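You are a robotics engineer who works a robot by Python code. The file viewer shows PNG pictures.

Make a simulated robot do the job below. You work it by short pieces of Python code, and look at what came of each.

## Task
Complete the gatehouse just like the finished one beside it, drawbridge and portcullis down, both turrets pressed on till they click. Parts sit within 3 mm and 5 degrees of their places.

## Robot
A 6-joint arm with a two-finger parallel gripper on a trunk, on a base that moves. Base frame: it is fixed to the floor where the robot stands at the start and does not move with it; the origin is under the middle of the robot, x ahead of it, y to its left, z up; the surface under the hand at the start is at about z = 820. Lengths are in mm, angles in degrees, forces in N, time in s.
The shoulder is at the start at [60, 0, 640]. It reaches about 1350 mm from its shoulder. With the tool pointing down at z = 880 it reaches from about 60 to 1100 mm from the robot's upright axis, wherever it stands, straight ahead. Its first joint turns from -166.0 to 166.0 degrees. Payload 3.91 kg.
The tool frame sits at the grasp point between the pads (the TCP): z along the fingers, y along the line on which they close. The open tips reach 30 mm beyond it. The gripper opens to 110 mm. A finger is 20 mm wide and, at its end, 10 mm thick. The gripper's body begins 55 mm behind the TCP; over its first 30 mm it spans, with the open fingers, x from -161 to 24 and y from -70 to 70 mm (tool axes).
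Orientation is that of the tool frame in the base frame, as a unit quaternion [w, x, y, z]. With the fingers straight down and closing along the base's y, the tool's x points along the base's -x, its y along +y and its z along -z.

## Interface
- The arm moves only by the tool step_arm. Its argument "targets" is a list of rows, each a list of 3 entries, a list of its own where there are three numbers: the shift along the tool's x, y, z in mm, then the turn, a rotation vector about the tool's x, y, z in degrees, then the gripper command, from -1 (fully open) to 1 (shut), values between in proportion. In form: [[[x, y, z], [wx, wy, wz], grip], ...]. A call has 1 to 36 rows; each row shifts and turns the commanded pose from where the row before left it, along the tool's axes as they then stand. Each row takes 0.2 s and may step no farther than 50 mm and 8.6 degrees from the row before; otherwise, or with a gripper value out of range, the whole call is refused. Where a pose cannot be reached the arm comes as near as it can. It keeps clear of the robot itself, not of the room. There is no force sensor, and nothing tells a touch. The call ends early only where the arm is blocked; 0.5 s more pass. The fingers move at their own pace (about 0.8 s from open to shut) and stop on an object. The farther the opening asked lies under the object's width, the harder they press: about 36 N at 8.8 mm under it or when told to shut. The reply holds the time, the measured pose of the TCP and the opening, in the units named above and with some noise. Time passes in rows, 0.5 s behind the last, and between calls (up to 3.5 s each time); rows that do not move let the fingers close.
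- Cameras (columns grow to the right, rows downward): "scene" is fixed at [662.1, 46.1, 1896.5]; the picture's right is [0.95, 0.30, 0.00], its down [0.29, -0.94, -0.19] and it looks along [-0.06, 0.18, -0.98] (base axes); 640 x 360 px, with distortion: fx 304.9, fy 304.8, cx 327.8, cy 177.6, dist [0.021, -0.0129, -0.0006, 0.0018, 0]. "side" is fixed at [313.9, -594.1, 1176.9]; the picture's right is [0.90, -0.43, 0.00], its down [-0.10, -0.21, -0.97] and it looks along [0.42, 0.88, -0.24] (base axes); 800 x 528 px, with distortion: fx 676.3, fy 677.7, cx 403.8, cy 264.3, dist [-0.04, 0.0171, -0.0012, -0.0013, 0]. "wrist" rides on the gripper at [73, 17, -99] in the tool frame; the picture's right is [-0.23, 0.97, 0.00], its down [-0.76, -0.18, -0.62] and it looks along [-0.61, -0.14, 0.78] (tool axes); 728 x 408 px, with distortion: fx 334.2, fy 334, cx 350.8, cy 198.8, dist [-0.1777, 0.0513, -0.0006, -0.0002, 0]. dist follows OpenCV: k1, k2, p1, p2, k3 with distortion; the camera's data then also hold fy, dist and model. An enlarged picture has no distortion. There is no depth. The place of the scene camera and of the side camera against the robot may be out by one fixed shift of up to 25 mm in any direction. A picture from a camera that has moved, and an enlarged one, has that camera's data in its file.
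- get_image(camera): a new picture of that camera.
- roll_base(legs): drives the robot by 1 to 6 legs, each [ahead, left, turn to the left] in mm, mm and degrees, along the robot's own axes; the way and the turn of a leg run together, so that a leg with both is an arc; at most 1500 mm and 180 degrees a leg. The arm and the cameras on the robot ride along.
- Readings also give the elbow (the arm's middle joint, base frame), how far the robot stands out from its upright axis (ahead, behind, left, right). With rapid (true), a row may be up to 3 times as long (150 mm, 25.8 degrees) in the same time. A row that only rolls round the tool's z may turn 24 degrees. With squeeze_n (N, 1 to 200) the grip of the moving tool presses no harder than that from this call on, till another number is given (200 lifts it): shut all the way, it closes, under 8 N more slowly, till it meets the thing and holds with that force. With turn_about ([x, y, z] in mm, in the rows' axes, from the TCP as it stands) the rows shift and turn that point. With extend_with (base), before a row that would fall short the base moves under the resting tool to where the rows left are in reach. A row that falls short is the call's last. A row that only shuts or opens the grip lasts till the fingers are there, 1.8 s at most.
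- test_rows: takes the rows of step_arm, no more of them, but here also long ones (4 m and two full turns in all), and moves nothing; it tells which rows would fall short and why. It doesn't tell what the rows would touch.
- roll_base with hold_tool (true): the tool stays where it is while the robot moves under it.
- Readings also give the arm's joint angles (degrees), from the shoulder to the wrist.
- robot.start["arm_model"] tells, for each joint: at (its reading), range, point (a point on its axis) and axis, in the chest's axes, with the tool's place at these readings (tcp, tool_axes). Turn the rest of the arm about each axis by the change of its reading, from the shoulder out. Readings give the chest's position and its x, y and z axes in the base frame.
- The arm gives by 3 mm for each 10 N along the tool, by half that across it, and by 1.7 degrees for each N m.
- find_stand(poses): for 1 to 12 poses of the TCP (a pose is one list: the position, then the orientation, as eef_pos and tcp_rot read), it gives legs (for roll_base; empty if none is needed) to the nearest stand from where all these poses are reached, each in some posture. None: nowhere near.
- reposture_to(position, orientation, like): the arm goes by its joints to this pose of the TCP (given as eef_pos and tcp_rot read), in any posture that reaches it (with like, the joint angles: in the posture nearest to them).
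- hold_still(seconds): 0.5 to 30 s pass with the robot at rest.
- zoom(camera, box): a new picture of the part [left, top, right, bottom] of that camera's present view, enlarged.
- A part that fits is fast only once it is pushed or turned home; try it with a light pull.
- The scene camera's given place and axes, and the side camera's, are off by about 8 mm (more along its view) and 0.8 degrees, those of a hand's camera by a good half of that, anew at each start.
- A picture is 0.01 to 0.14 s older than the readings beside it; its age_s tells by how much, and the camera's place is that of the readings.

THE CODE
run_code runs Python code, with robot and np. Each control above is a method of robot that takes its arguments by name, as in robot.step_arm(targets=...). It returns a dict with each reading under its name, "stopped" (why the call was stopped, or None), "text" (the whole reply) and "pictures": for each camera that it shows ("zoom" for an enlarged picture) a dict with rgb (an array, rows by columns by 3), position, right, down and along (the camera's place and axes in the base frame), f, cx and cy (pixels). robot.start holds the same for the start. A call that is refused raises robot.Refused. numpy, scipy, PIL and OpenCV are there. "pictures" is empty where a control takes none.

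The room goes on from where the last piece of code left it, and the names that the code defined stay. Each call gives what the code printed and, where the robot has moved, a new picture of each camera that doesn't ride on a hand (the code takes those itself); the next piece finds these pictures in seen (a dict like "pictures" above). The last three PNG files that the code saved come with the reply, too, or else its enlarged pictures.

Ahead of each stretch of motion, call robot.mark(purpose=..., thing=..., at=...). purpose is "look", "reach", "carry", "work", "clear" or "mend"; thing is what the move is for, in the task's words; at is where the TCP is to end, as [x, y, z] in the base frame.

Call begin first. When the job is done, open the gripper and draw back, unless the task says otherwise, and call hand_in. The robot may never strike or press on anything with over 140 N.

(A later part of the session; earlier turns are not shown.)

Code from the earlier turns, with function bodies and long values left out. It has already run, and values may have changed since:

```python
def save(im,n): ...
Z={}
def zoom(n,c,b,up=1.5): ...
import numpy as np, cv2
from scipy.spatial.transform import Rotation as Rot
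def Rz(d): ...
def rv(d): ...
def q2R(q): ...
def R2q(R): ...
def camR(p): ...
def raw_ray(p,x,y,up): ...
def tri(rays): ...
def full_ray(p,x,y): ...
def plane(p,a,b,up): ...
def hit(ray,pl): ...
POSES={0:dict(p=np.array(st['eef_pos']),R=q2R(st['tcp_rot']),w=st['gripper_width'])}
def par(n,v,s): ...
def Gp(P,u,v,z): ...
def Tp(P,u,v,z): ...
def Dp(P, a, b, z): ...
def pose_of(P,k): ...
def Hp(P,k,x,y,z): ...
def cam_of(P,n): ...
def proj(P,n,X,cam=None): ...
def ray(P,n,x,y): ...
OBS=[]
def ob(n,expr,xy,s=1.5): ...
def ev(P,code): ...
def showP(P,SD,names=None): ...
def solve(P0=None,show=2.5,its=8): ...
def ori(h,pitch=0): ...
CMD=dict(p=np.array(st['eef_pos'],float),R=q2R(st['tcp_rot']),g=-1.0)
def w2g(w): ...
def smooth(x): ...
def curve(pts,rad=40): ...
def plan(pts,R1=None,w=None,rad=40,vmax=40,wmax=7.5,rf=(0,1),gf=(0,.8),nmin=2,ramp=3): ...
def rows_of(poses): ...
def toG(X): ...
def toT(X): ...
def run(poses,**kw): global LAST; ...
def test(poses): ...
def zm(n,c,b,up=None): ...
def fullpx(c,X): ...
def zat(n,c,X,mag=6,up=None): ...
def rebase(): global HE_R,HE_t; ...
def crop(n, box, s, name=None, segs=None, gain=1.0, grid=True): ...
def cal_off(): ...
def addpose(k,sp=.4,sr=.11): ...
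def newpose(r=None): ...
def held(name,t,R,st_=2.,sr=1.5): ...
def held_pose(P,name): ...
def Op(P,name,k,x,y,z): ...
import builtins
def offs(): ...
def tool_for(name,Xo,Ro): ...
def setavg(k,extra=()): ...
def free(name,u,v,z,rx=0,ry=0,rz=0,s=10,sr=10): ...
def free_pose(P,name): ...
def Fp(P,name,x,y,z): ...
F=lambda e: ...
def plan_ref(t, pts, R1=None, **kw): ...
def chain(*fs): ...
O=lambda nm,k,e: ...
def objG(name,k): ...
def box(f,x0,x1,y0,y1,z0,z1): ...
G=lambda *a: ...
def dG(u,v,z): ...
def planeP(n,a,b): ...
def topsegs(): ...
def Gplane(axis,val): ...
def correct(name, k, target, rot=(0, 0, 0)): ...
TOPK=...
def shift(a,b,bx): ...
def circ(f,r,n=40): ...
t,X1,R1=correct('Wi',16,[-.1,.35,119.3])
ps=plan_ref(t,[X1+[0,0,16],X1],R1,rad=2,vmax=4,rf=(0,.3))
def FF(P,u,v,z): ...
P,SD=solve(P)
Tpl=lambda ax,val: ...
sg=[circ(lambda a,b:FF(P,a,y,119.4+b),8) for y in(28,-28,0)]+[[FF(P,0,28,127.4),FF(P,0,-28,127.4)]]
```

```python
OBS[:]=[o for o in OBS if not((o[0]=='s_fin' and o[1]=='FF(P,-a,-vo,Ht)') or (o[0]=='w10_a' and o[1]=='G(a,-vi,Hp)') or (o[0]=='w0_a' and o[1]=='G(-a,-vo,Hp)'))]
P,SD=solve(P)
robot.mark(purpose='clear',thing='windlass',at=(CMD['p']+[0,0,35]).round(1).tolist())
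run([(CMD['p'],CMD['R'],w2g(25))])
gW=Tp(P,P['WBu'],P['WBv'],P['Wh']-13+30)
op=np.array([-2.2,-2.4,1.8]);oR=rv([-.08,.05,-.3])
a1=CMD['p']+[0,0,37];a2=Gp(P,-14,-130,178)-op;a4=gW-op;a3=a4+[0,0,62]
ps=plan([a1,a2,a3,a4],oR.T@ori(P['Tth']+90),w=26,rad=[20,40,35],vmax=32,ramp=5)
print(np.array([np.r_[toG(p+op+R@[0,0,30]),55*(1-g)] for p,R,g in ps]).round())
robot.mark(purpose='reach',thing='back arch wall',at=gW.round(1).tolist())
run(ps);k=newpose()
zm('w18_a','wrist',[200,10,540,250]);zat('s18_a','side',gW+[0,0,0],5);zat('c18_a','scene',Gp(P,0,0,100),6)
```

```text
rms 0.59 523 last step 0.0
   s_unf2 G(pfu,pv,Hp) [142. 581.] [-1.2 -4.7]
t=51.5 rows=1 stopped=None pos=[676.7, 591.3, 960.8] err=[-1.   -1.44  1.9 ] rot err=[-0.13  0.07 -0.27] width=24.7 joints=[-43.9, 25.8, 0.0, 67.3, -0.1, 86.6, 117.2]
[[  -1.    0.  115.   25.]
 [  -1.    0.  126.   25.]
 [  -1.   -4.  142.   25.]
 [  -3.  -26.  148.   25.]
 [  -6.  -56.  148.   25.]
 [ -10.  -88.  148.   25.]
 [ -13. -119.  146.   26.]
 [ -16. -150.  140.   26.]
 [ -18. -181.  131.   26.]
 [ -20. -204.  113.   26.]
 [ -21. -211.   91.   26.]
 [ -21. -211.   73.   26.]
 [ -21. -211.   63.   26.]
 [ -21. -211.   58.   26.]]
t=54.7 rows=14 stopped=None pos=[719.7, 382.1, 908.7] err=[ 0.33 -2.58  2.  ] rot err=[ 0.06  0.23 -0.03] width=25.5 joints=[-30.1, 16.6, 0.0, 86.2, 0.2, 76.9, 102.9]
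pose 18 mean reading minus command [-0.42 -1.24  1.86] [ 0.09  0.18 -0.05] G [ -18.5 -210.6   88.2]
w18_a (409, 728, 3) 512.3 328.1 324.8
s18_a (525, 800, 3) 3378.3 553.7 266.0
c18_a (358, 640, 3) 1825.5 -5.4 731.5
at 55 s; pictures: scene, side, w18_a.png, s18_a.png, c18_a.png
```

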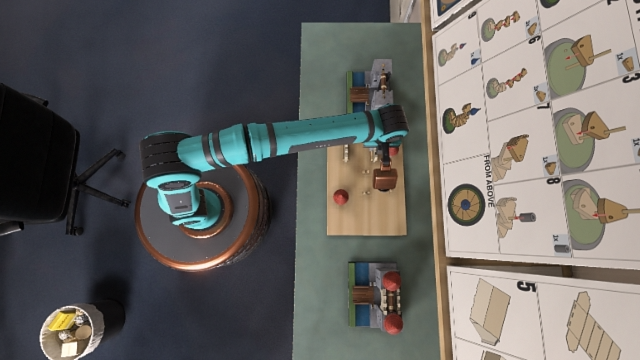

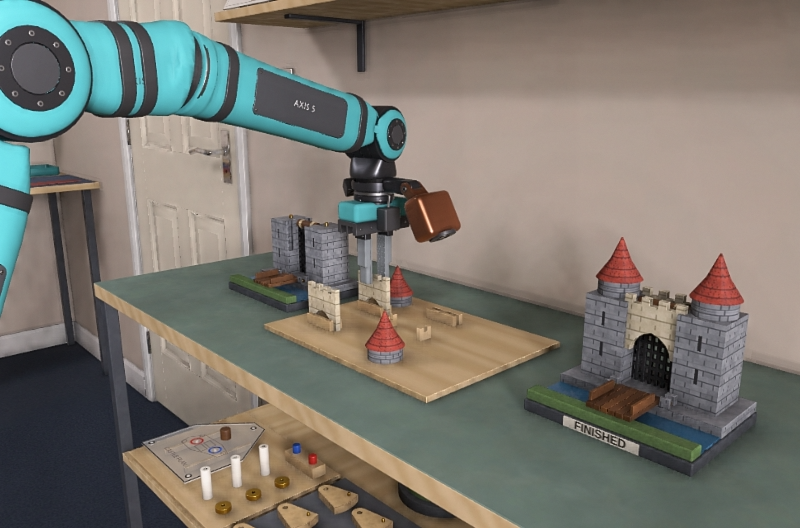

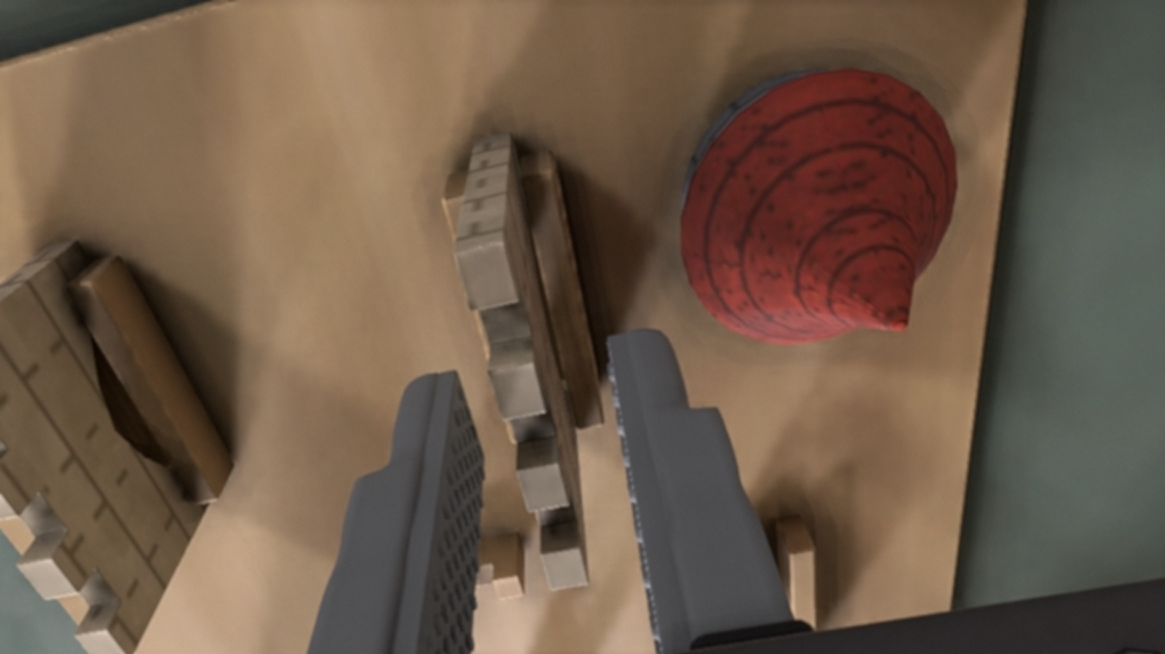

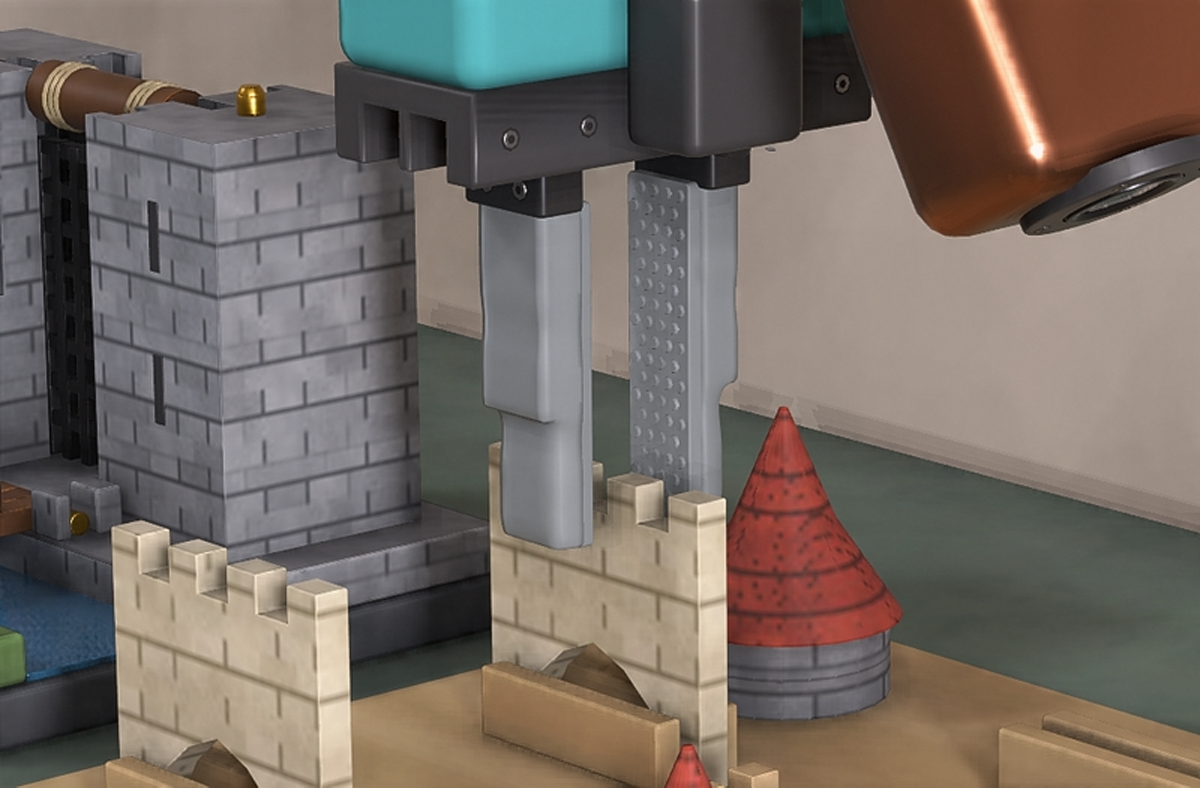

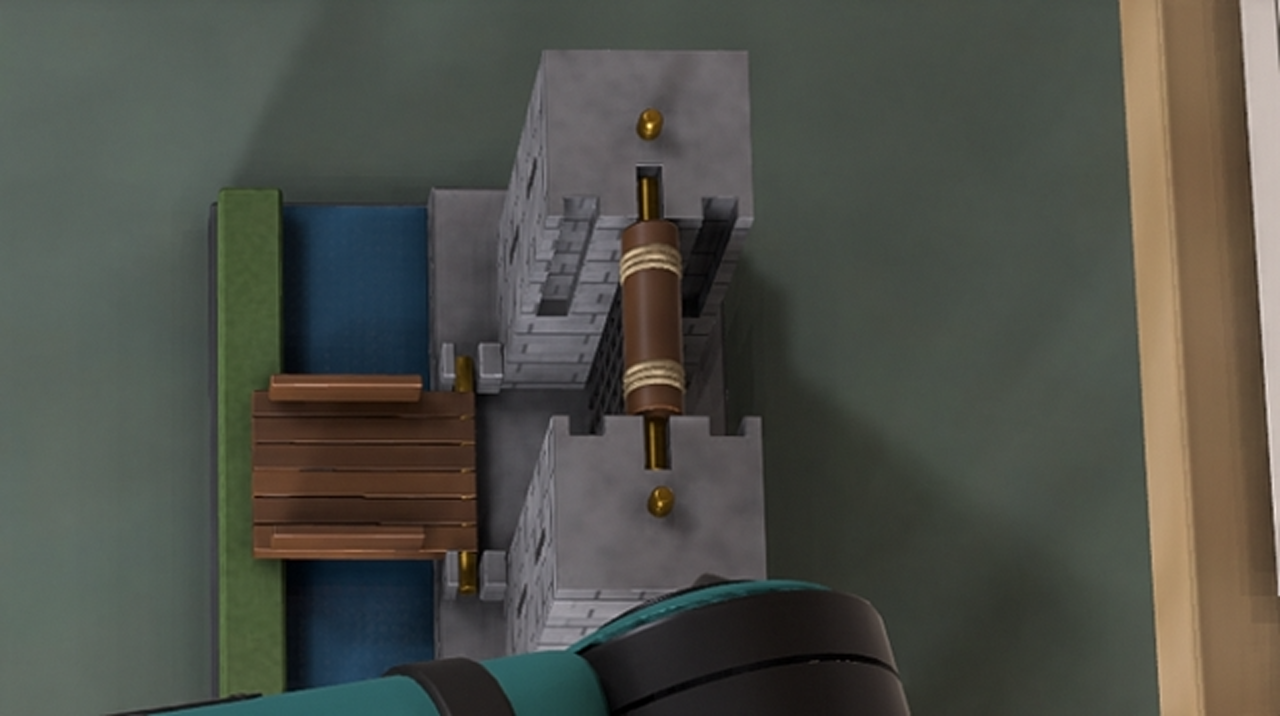

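```python
setavg(18,[Z['w18_a']]);addpose(18)
for e,q in [('T(WBu-Wt,WBv+Ww,Wh)',(454,254)),('T(WBu+Wt,WBv+Ww,Wh)',(503,243)),('T(WBu-Wt,WBv+Ww*5/7,Wh)',(470,311)),('T(WBu+Wt,WBv+Ww*5/7,Wh)',(518,301)),('T(WBu-Wt,WBv-Ww,Wh)',(550,591)),('T(WBu+Wt,WBv-Ww,Wh)',(588,585)),('T(WBu-Wt,WBv+Ww,0)',(476,140)),('T(WBu+Wt,WBv+Ww,0)',(510,133)),('T(T2u,T2v,Tuh)',(902,324)),('T(WAu+Wt,WAv+Ww,0)',(76,240)),('T(Lu+Cu,Lv+Cv2,Ch)',(524,595)),('H(18,fx,-w18,fz)',(456,371)),('H(18,fx,w18,fz)',(607,336))]: ob('w18_a',e,q,1.7)
ob('s18_a','H(18,-sx,-sy2,sz)',(511,138));ob('s18_a','H(18,-sx,-sy1,sz)',(589,126));ob('s18_a','H(18,-sx,sy2,sz)',(842,83))
P,SD=solve(P)
p,R=pose_of(P,18);e=np.array([P['WBu'],P['WBv'],P['Wh']+17])-toT(p);dR=ori(P['Tth']+90)@R.T;print(e,np.degrees(Rot.from_matrix(dR).as_rotvec()))
p1=CMD['p']+Rz(P['Tth'])@(e*[.9,.7,1]);R1=Rz(np.degrees(Rot.from_matrix(dR).as_rotvec())[2]*.7)@CMD['R']
run([(p1,R1,w2g(22)),(p1,R1,w2g(17)),(p1,R1,1.0)]);k=newpose()
zm('w19_a','wrist',[200,10,540,250]);zat('s19_a','side',gW+[0,0,0],5)
```

```text
rms 0.59 539 last step 0.0
   s_unf2 G(pfu,pv,Hp) [142. 581.] [-1.2 -4.7]
[-2.45333233 -0.36637047 -0.47346145] [-0.16323116 -0.11828741 -0.241929  ]
t=56.3 rows=3 stopped=None pos=[716.2, 383.2, 908.8] err=[-1.13 -0.59  2.58] rot err=[ 0.13 -0.25  0.05] width=6.8 joints=[-30.3, 16.3, 0.0, 86.9, 0.1, 76.3, 103.1]
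pose 19 mean reading minus command [-1.19 -0.57  2.38] [ 0.12 -0.21  0.06] G [ -21.3 -210.    88.3]
w19_a (409, 728, 3) 512.3 328.1 324.8
s19_a (525, 800, 3) 3378.3 548.8 266.0
at 56 s; pictures: scene, side, w19_a.png, s19_a.png
```

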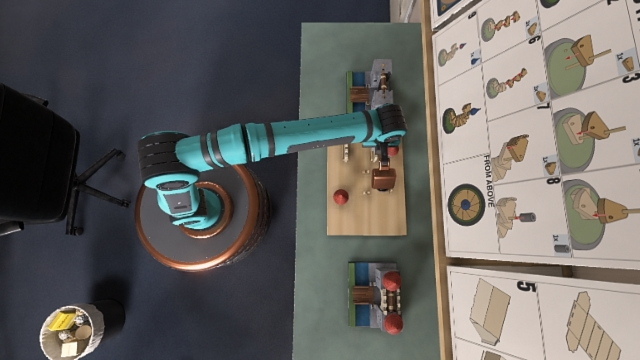

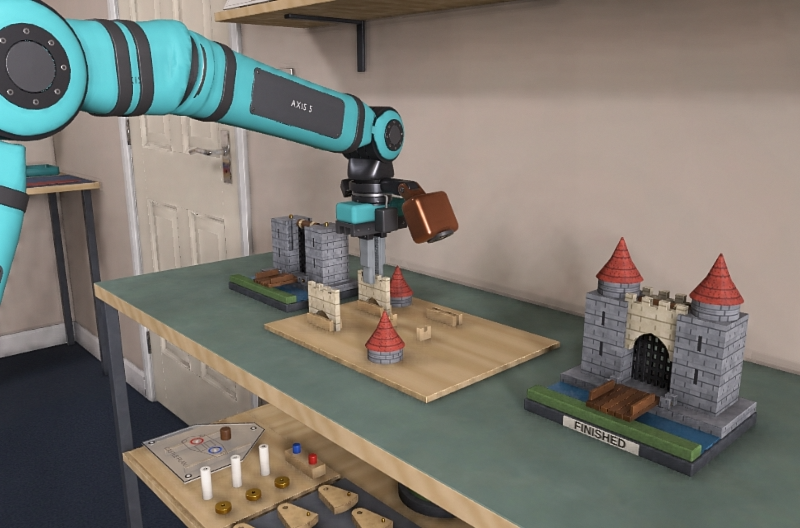

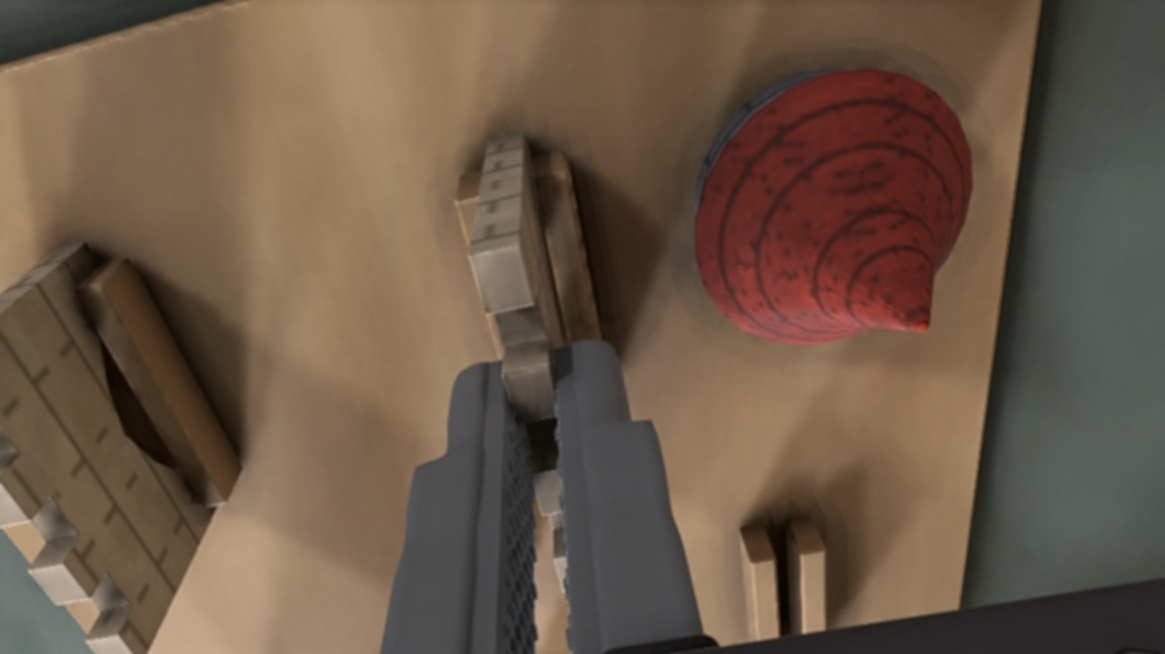

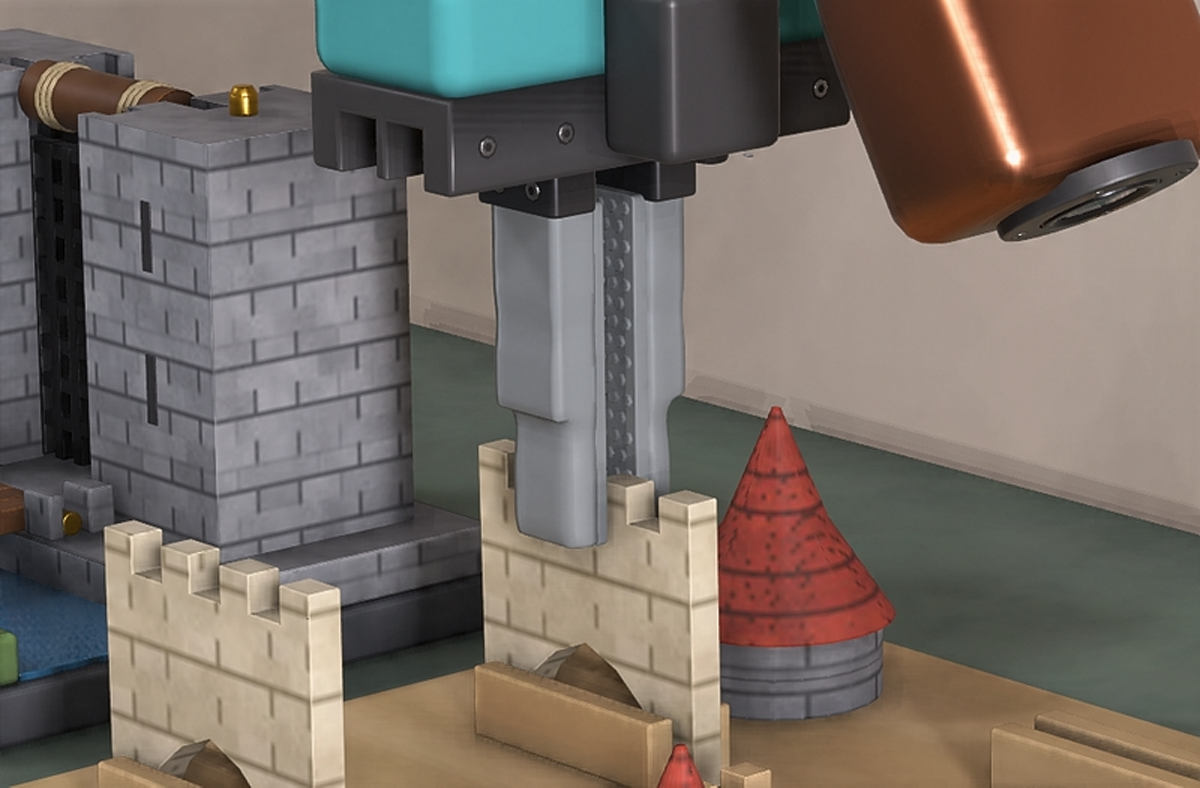

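```python
setavg(19,[Z['w19_a']]);addpose(19)
p_,R_=POSES[19]['p'],POSES[19]['R']
held('Wb',R_.T@(Tp(P,P['WBu'],P['WBv'],0)-p_),R_.T@Rz(P['Tth']),1.5,.7)
for e,q in [('-Wt,Ww,Wh',(469,256)),('Wt,Ww,Wh',(519,244)),('-Wt,Ww*5/7,Wh',(486,314)),('Wt,Ww*5/7,Wh',(534,304)),('-Wt,Ww,0',(489,142)),('Wt,Ww,0',(524,134))]: ob('w19_a',O('Wb',19,e),q,1.7)
for e,q in [('T(T2u,T2v,Tuh)',(923,326)),('T(WAu+Wt,WAv+Ww,0)',(84,242))]: ob('w19_a',e,q,1.7)
for e,q in [('-Wt,Ww,Wh',(478,445)),('-Wt,-Ww,Wh',(687,503)),('Wt,-Ww,Wh',(717,497))]: ob('s19_a',O('Wb',19,e),q,1.5)
ob('s19_a','H(19,-sx,-sy2,sz)',(488,146));ob('s19_a','H(19,-sx,-sy1,sz)',(566,132));ob('s19_a','H(19,-sx,sy2,sz)',(821,88))
P,SD=solve(P);print(held_pose(P,'Wb')[0],objG('Wb',19))
ug=-(P['g1']+P['g2'])/2
t,Rh=held_pose(P,'Wb');pW,RW=tool_for('Wb',Gp(P,ug,0,75.5),Rz(P['Gth']))
op=np.array([-1.4,-.8,1.9]);oR=rv([0,0,0])
s0=CMD['p']+CMD['R']@t
ps=plan_ref(t,[s0+[0,0,128],Gp(P,ug,-100,141)-op,Gp(P,ug,0,141)-op,Gp(P,ug,0,130)-op],oR.T@RW,rad=[45,40,10],vmax=26,rf=(.2,.8),ramp=5)
print(np.array([toG(p+op+R@t) for p,R,g in ps]).round(1))
```

```text
rms 0.59 553 last step 0.0
   s_unf2 G(pfu,pv,Hp) [142. 581.] [-1.2 -4.7]
[-1.41315418  0.36169275 80.40460678] (array([ -20.41660321, -211.39859697,    7.52944658]), array([-0.33752094, -0.71933537,  0.35058952]))
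[[-2.110e+01 -2.115e+02  1.100e+01]
 [-2.110e+01 -2.115e+02  1.950e+01]
 [-2.110e+01 -2.115e+02  3.310e+01]
 [-2.110e+01 -2.115e+02  5.170e+01]
 [-2.110e+01 -2.115e+02  7.540e+01]
 [-2.080e+01 -2.109e+02  1.005e+02]
 [-1.760e+01 -2.020e+02  1.234e+02]
 [-1.030e+01 -1.818e+02  1.357e+02]
 [-1.700e+00 -1.583e+02  1.381e+02]
 [ 6.800e+00 -1.347e+02  1.393e+02]
 [ 1.380e+01 -1.106e+02  1.402e+02]
 [ 1.800e+01 -8.580e+01  1.408e+02]
 [ 1.950e+01 -6.070e+01  1.410e+02]
 [ 1.950e+01 -3.700e+01  1.410e+02]
 [ 1.950e+01 -1.840e+01  1.410e+02]
 [ 1.950e+01 -5.000e+00  1.401e+02]
 [ 1.950e+01 -2.000e-01  1.335e+02]
 [ 1.950e+01 -0.000e+00  1.300e+02]]
at 56 s; pictures: none, as the robot has not moved
```

```python
robot.mark(purpose='carry',thing='back arch wall',at=pW.round(1).tolist())
run(ps);k=newpose()
zm('w20_a','wrist',[200,10,540,250]);zat('s20_a','side',Gp(P,10,0,160),6);zat('c20_a','scene',Gp(P,0,0,130),6)
```

```text
t=60.3 rows=18 stopped=None pos=[695.2, 596.7, 1030.9] err=[-0.99 -0.98  2.11] rot err=[-0.04 -0.15 -0.25] width=6.8 joints=[-43.2, 28.9, 0.0, 55.2, 0.4, 95.8, 116.6]
pose 20 mean reading minus command [-0.72 -0.43  1.11] [-0.   -0.23 -0.21] G [ 20.4   0.9 209.6]
w20_a (409, 728, 3) 512.3 328.1 324.8
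s20_a (525, 800, 3) 4028.2 947.4 627.2
c20_a (358, 640, 3) 1825.5 -11.3 755.3
at 60 s; pictures: scene, side, w20_a.png, s20_a.png, c20_a.png
```

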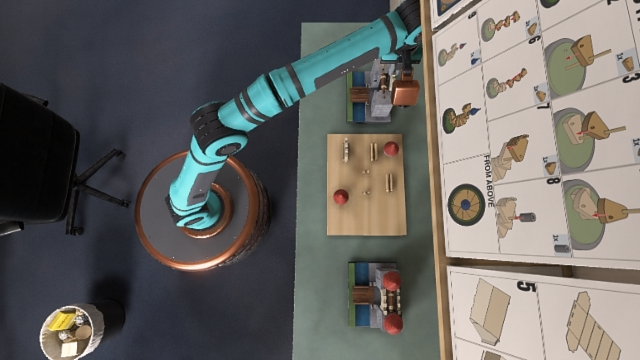

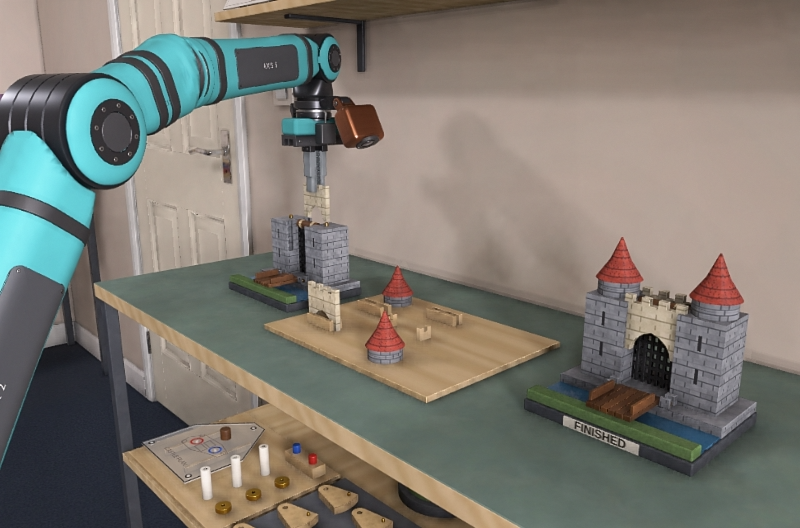

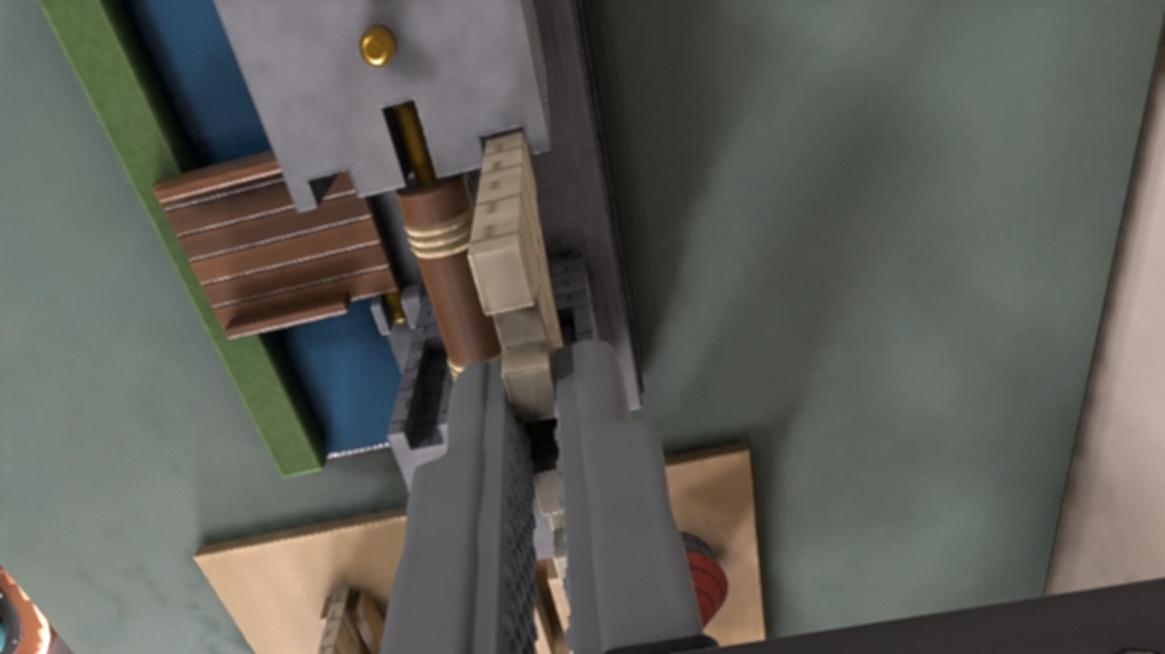

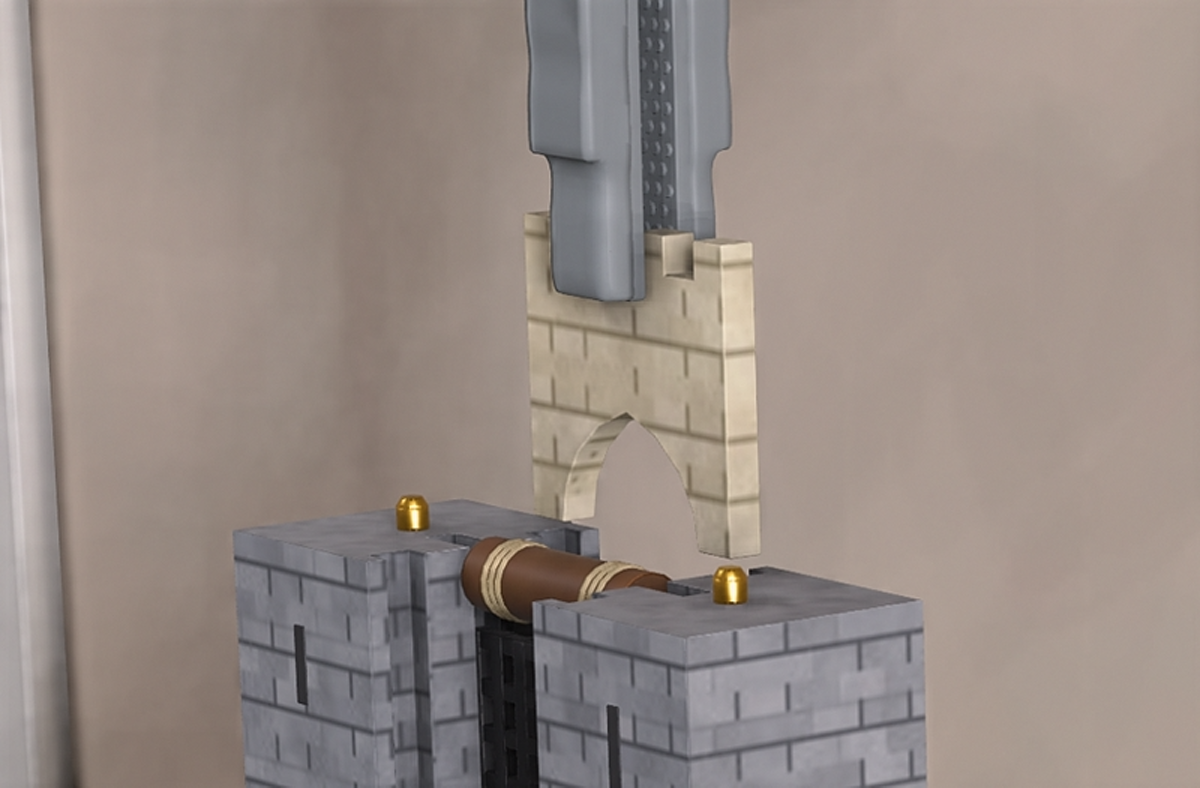

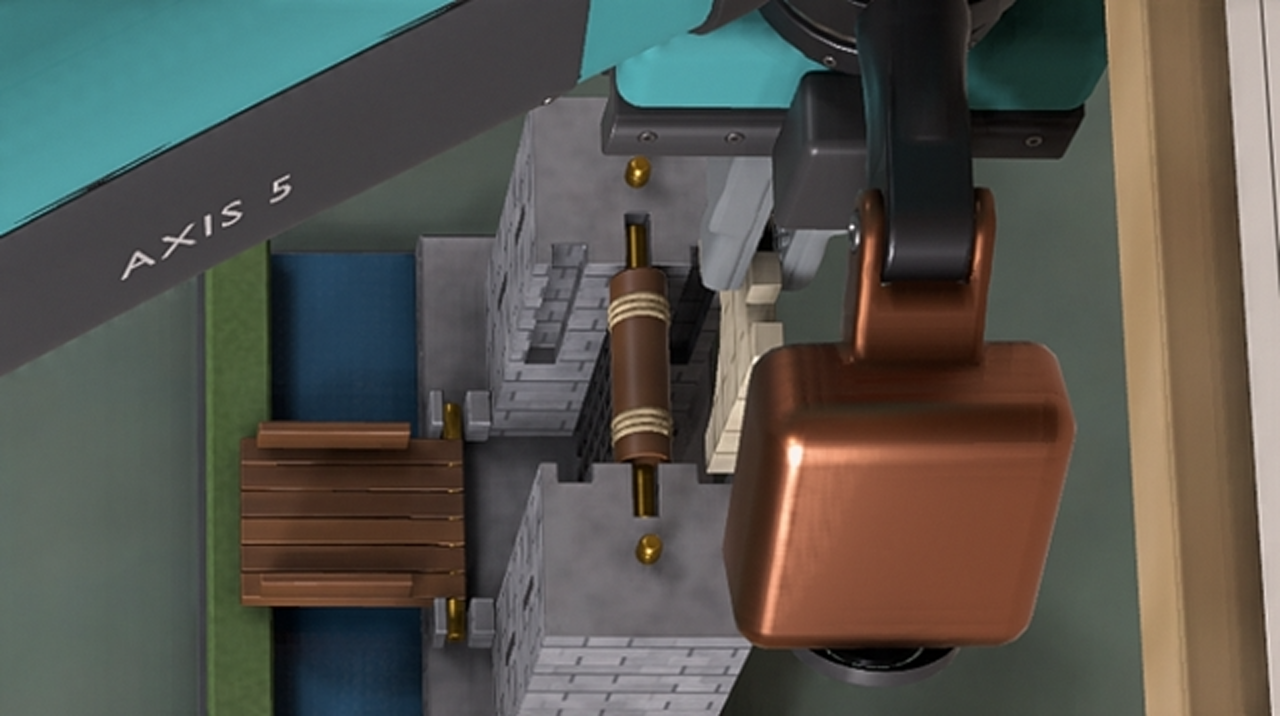

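```python
setavg(20,[Z['w20_a']]);addpose(20)
for e,q in [('-a,vi',(298,212)),('g1,vi',(317,208)),('g1,vi+gd',(308,180)),('g2,vi+gd',(349,170)),('g2,vi',(358,198)),('-m,vi+md',(383,108)),('m,vi+md',(414,100)),('m,vi',(437,178)),('-g2,vi+gd',(480,138)),('-g1,vi+gd',(523,127)),('a,vi',(550,150)),('-a,-vi',(388,435)),('g1,-vi-gd',(411,450))]: ob('w20_a',f'G({e},Ht)',q,1.7)
ob('w20_a','G(bu0,-pv,Hb)',(282,477),2);ob('w20_a','T(Tu,Tv,0)',(749,448),2);ob('w20_a','T(-Tu,Tv,0)',(194,555),2);ob('w20_a','G(0,pegv,Ht+pegh)',(375,49),1.7);ob('w20_a','G(pbu,-pv,Hp)',(641,408),2)
for e,q in [('-Wt,Ww,Wh',(468,256)),('Wt,Ww,Wh',(519,244)),('-Wt,Ww*5/7,Wh',(485,315)),('Wt,Ww*5/7,Wh',(534,304)),('-Wt,Ww,0',(487,141)),('Wt,Ww,0',(522,132))]: ob('w20_a',O('Wb',20,e),q,1.7)
for e,q in [('-Wt,Ww,Wh',(524,214)),('-Wt,-Ww,Wh',(721,245)),('Wt,-Ww,Wh',(752,242)),('Wt,-Ww,0',(761,553)),('-Wt,-Ww,0',(729,559)),('-Wt,Ww,0',(534,514))]: ob('s20_a',O('Wb',20,e),q,1.3)
for e,q in [('-a,vo',(233,531)),('-a,-vi',(534,602)),('a,-vo',(922,600)),('-a,-vo',(685,637))]: ob('s20_a',f'G({e},Ht)',q,1.5)
ob('c20_a',O('Wb',20,'-Wt,-Ww,0'),(707,473),1.5);ob('c20_a',O('Wb',20,'Wt,-Ww*5/7,Wh'),(783,323),2)
for y,q in [('-sy2',(647,136)),('-sy1',(734,137)),('sy2',(1033,141))]: ob('c20_a',f'H(20,-sx,{y},sz)',q,1.5)
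P,SD=solve(P);print(objG('Wb',20),ug)
sg=topsegs()+box(lambda *a:Op(P,'Wb',20,*a),-P['Wt'],P['Wt'],-P['Ww'],P['Ww'],0,P['Wh'])
crop('w20_a',(440,100,600,320),4,'k1',segs=sg,gain=1.3);crop('s20_a',(500,470,810,620),4,'k2',segs=sg,gain=1.1);crop('c20_a',(660,420,770,510),6,'k3',segs=sg,gain=1.2)
print([toG(Op(P,'Wb',20,0,s*P['Ww'],0)).round(2) for s in(1,-1)])
```

```text
rms 0.59 592 last step 0.0
   s_unf2 G(pfu,pv,Hp) [142. 581.] [-1.3 -4.7]
(array([ 20.251598  ,   0.67981786, 129.06943529]), array([ 0.09723004, -0.0043894 , -0.02609861])) 19.481549196150482
[array([ 20.27,  35.63, 129.13]), array([ 20.24, -34.27, 129.01])]
at 60 s; pictures: k1.png, k2.png, k3.png
```

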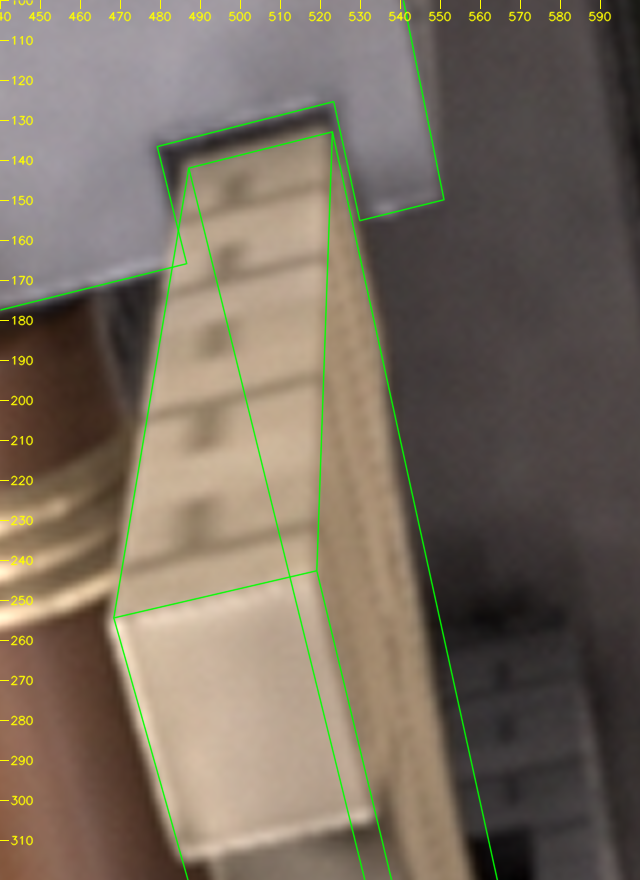

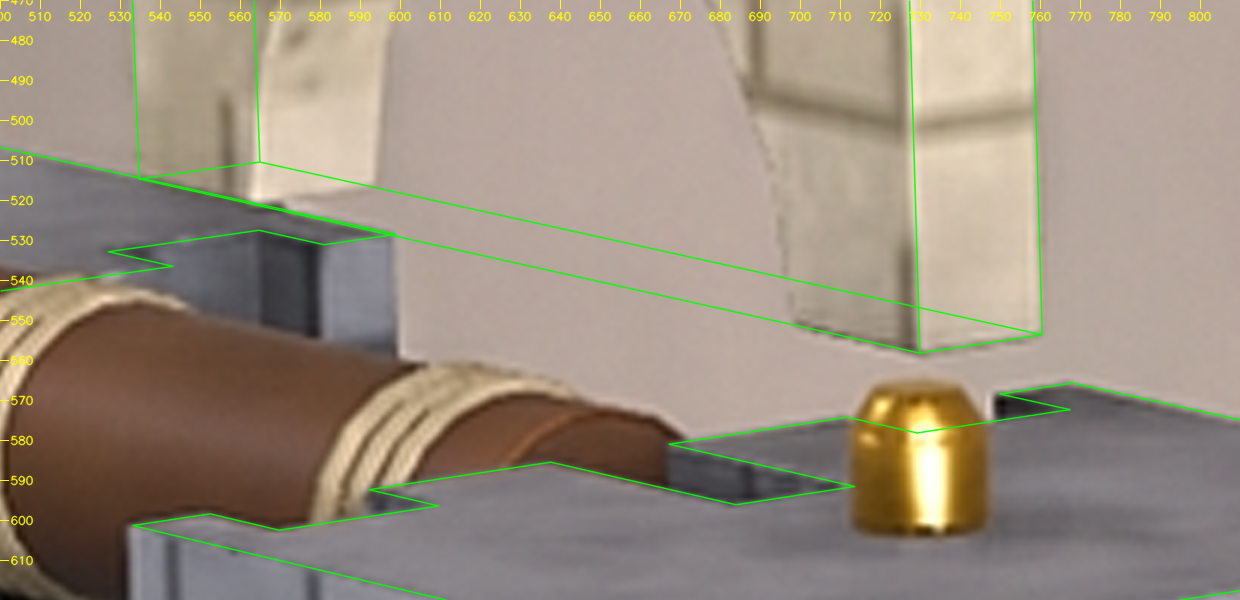

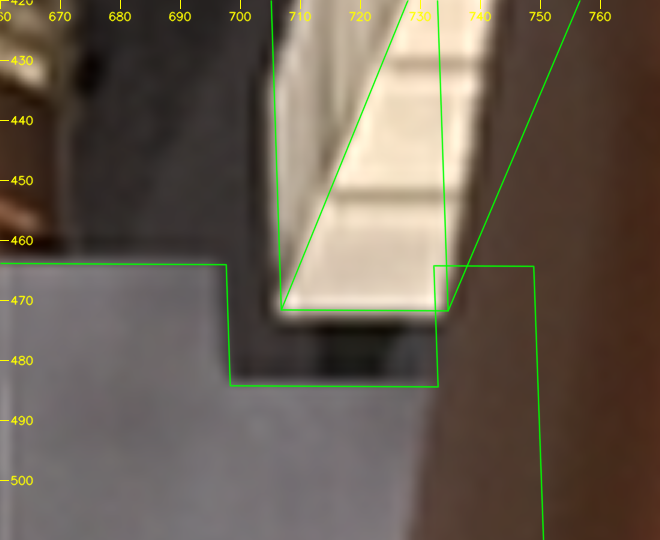

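```python
x,_=objG('Wb',20)
t,X1,R1=correct('Wb',20,[(ug+x[0])/2,x[1]/2,120])
ps=plan_ref(t,[X1+[0,0,8.5],X1],R1,rad=.5,vmax=2.5,rf=(0,.3))
run(ps);k=newpose()
zm('w21_a','wrist',[200,10,540,250]);zat('s21_a','side',Gp(P,10,0,160),6)
print(shift('s20_a','s21_a',(520,200,760,420)),shift('w20_a','w21_a',(480,240,535,320)))
```

```text
t=61.7 rows=6 stopped=None pos=[694.0, 596.7, 1020.9] err=[-1.89 -0.67  1.18] rot err=[ 0.14 -0.19 -0.28] width=6.8 joints=[-43.2, 28.5, 0.0, 56.7, 0.4, 94.6, 116.6]
pose 21 mean reading minus command [-1.41 -0.74  1.14] [ 0.08 -0.21 -0.23] G [ 19.3   0.7 200.6]
w21_a (409, 728, 3) 512.3 328.1 324.8
s21_a (525, 800, 3) 4028.2 947.4 627.2
(array([-1.4864502, 41.42608  ], dtype=float32), 0.983) (array([0.1109375 , 0.03864746], dtype=float32), 0.997)
at 62 s; pictures: scene, side, w21_a.png, s21_a.png
```

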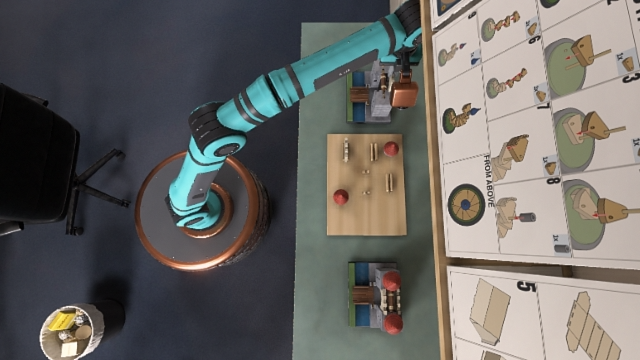

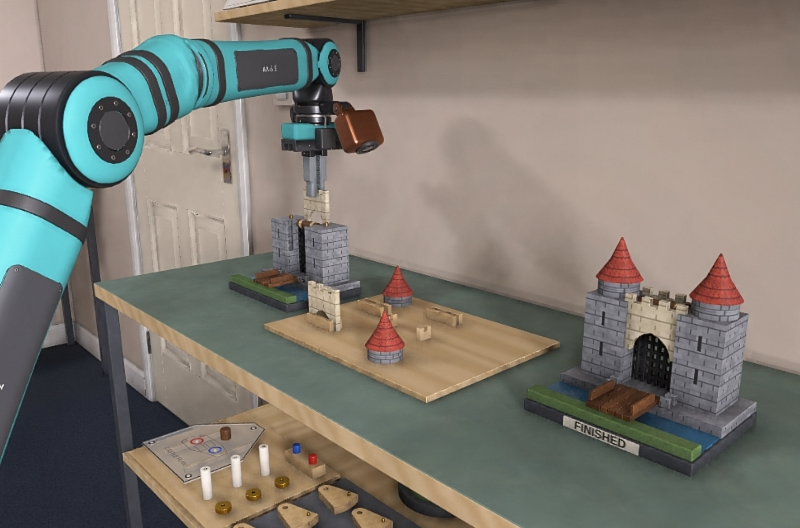

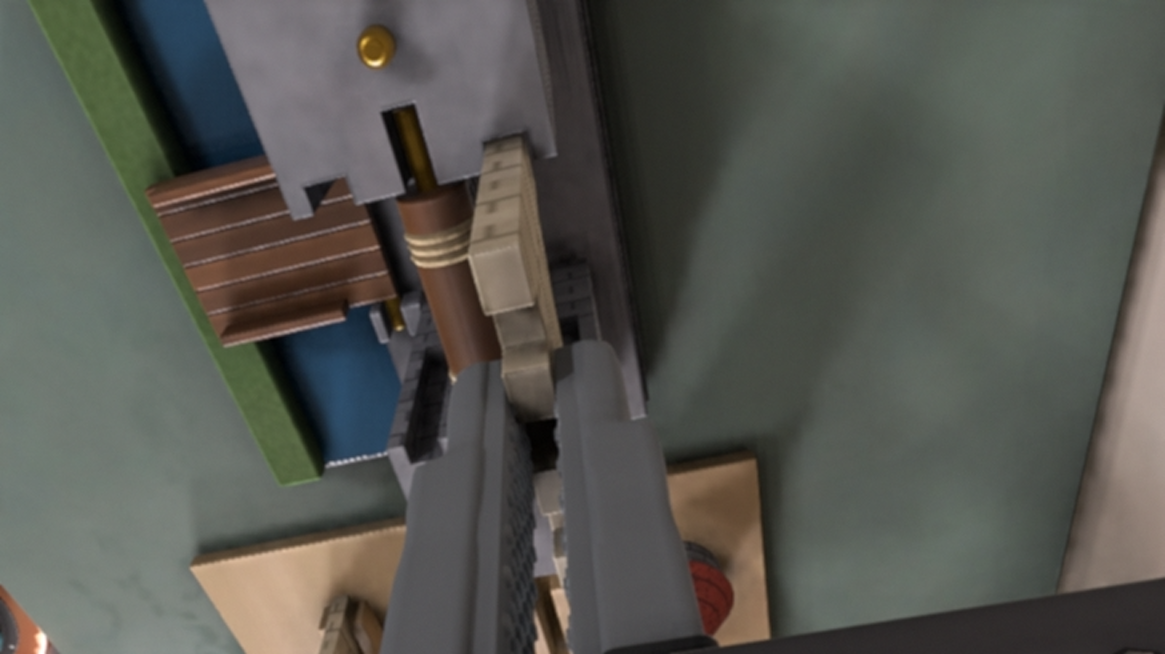

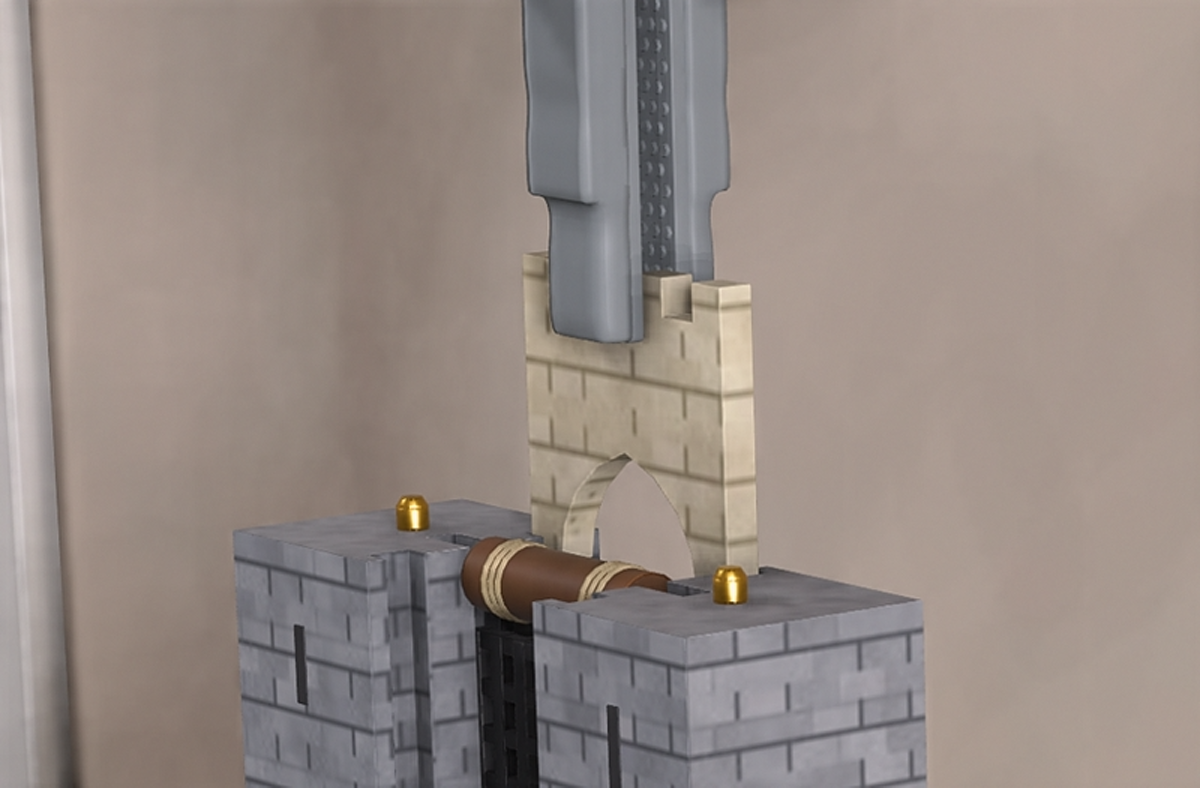

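```python
setavg(21,[Z['w21_a']]);addpose(21)
for e,q in [('-a,vi',(293,220)),('g1,vi',(314,216)),('g1,vi+gd',(303,187)),('g2,vi+gd',(346,176)),('g2,vi',(355,205)),('-m,vi+md',(380,111)),('m,vi+md',(414,103)),('-g2,vi+gd',(482,142)),('-g1,vi+gd',(526,131)),('a,vi',(555,154)),('-a,-vi',(387,449)),('g1,-vi-gd',(411,464))]: ob('w21_a',f'G({e},Ht)',q,1.7)
ob('w21_a','G(bu0,-pv,Hb)',(278,487),2);ob('w21_a','T(Tu,Tv,0)',(756,456),2);ob('w21_a','T(-Tu,Tv,0)',(191,567),2);ob('w21_a','G(0,pegv,Ht+pegh)',(373,50),1.7)
for e,q in [('-Wt,Ww,Wh',(523,255)),('-Wt,-Ww,Wh',(719.5,287)),('Wt,-Ww,Wh',(750.5,284))]: ob('s21_a',O('Wb',21,e),q,1.3)
P,SD=solve(P);x,r=objG('Wb',21);print(x,r)
t,_=held_pose(P,'Wb');zb=126.0+30-t[2];print('bottom to',zb)
t,X1,R1=correct('Wb',21,[ug,0,zb])
ps=plan_ref(t,[X1+[0,0,x[2]-zb-4],X1],R1,rad=3,vmax=9,rf=(0,.3),ramp=4)
run(ps);k=newpose()
zm('w22_a','wrist',[200,10,540,250]);zat('s22_a','side',Gp(P,10,0,160),6);zat('c22_a','scene',Gp(P,0,0,130),6)
```

```text
rms 0.59 611 last step 0.0
   s_unf2 G(pfu,pv,Hp) [142. 581.] [-1.2 -4.7]
[ 19.05623184  -0.17883969 120.66109995] [ 0.03483722 -0.01016571 -0.04138405]
bottom to 75.42470104180538
t=63.7 rows=9 stopped=None pos=[694.8, 597.3, 976.5] err=[-1.44 -0.42  2.01] rot err=[ 0.09 -0.12 -0.32] width=6.8 joints=[-43.1, 27.9, 0.0, 62.3, 0.4, 89.6, 116.5]
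pose 22 mean reading minus command [-1.16 -0.88  2.03] [ 0.12 -0.16 -0.28] G [ 19.9   0.7 156.3]
w22_a (409, 728, 3) 512.3 328.1 324.8
s22_a (525, 800, 3) 4028.2 947.4 627.2
c22_a (358, 640, 3) 1825.5 -11.3 755.3
at 64 s; pictures: scene, side, w22_a.png, s22_a.png, c22_a.png
```

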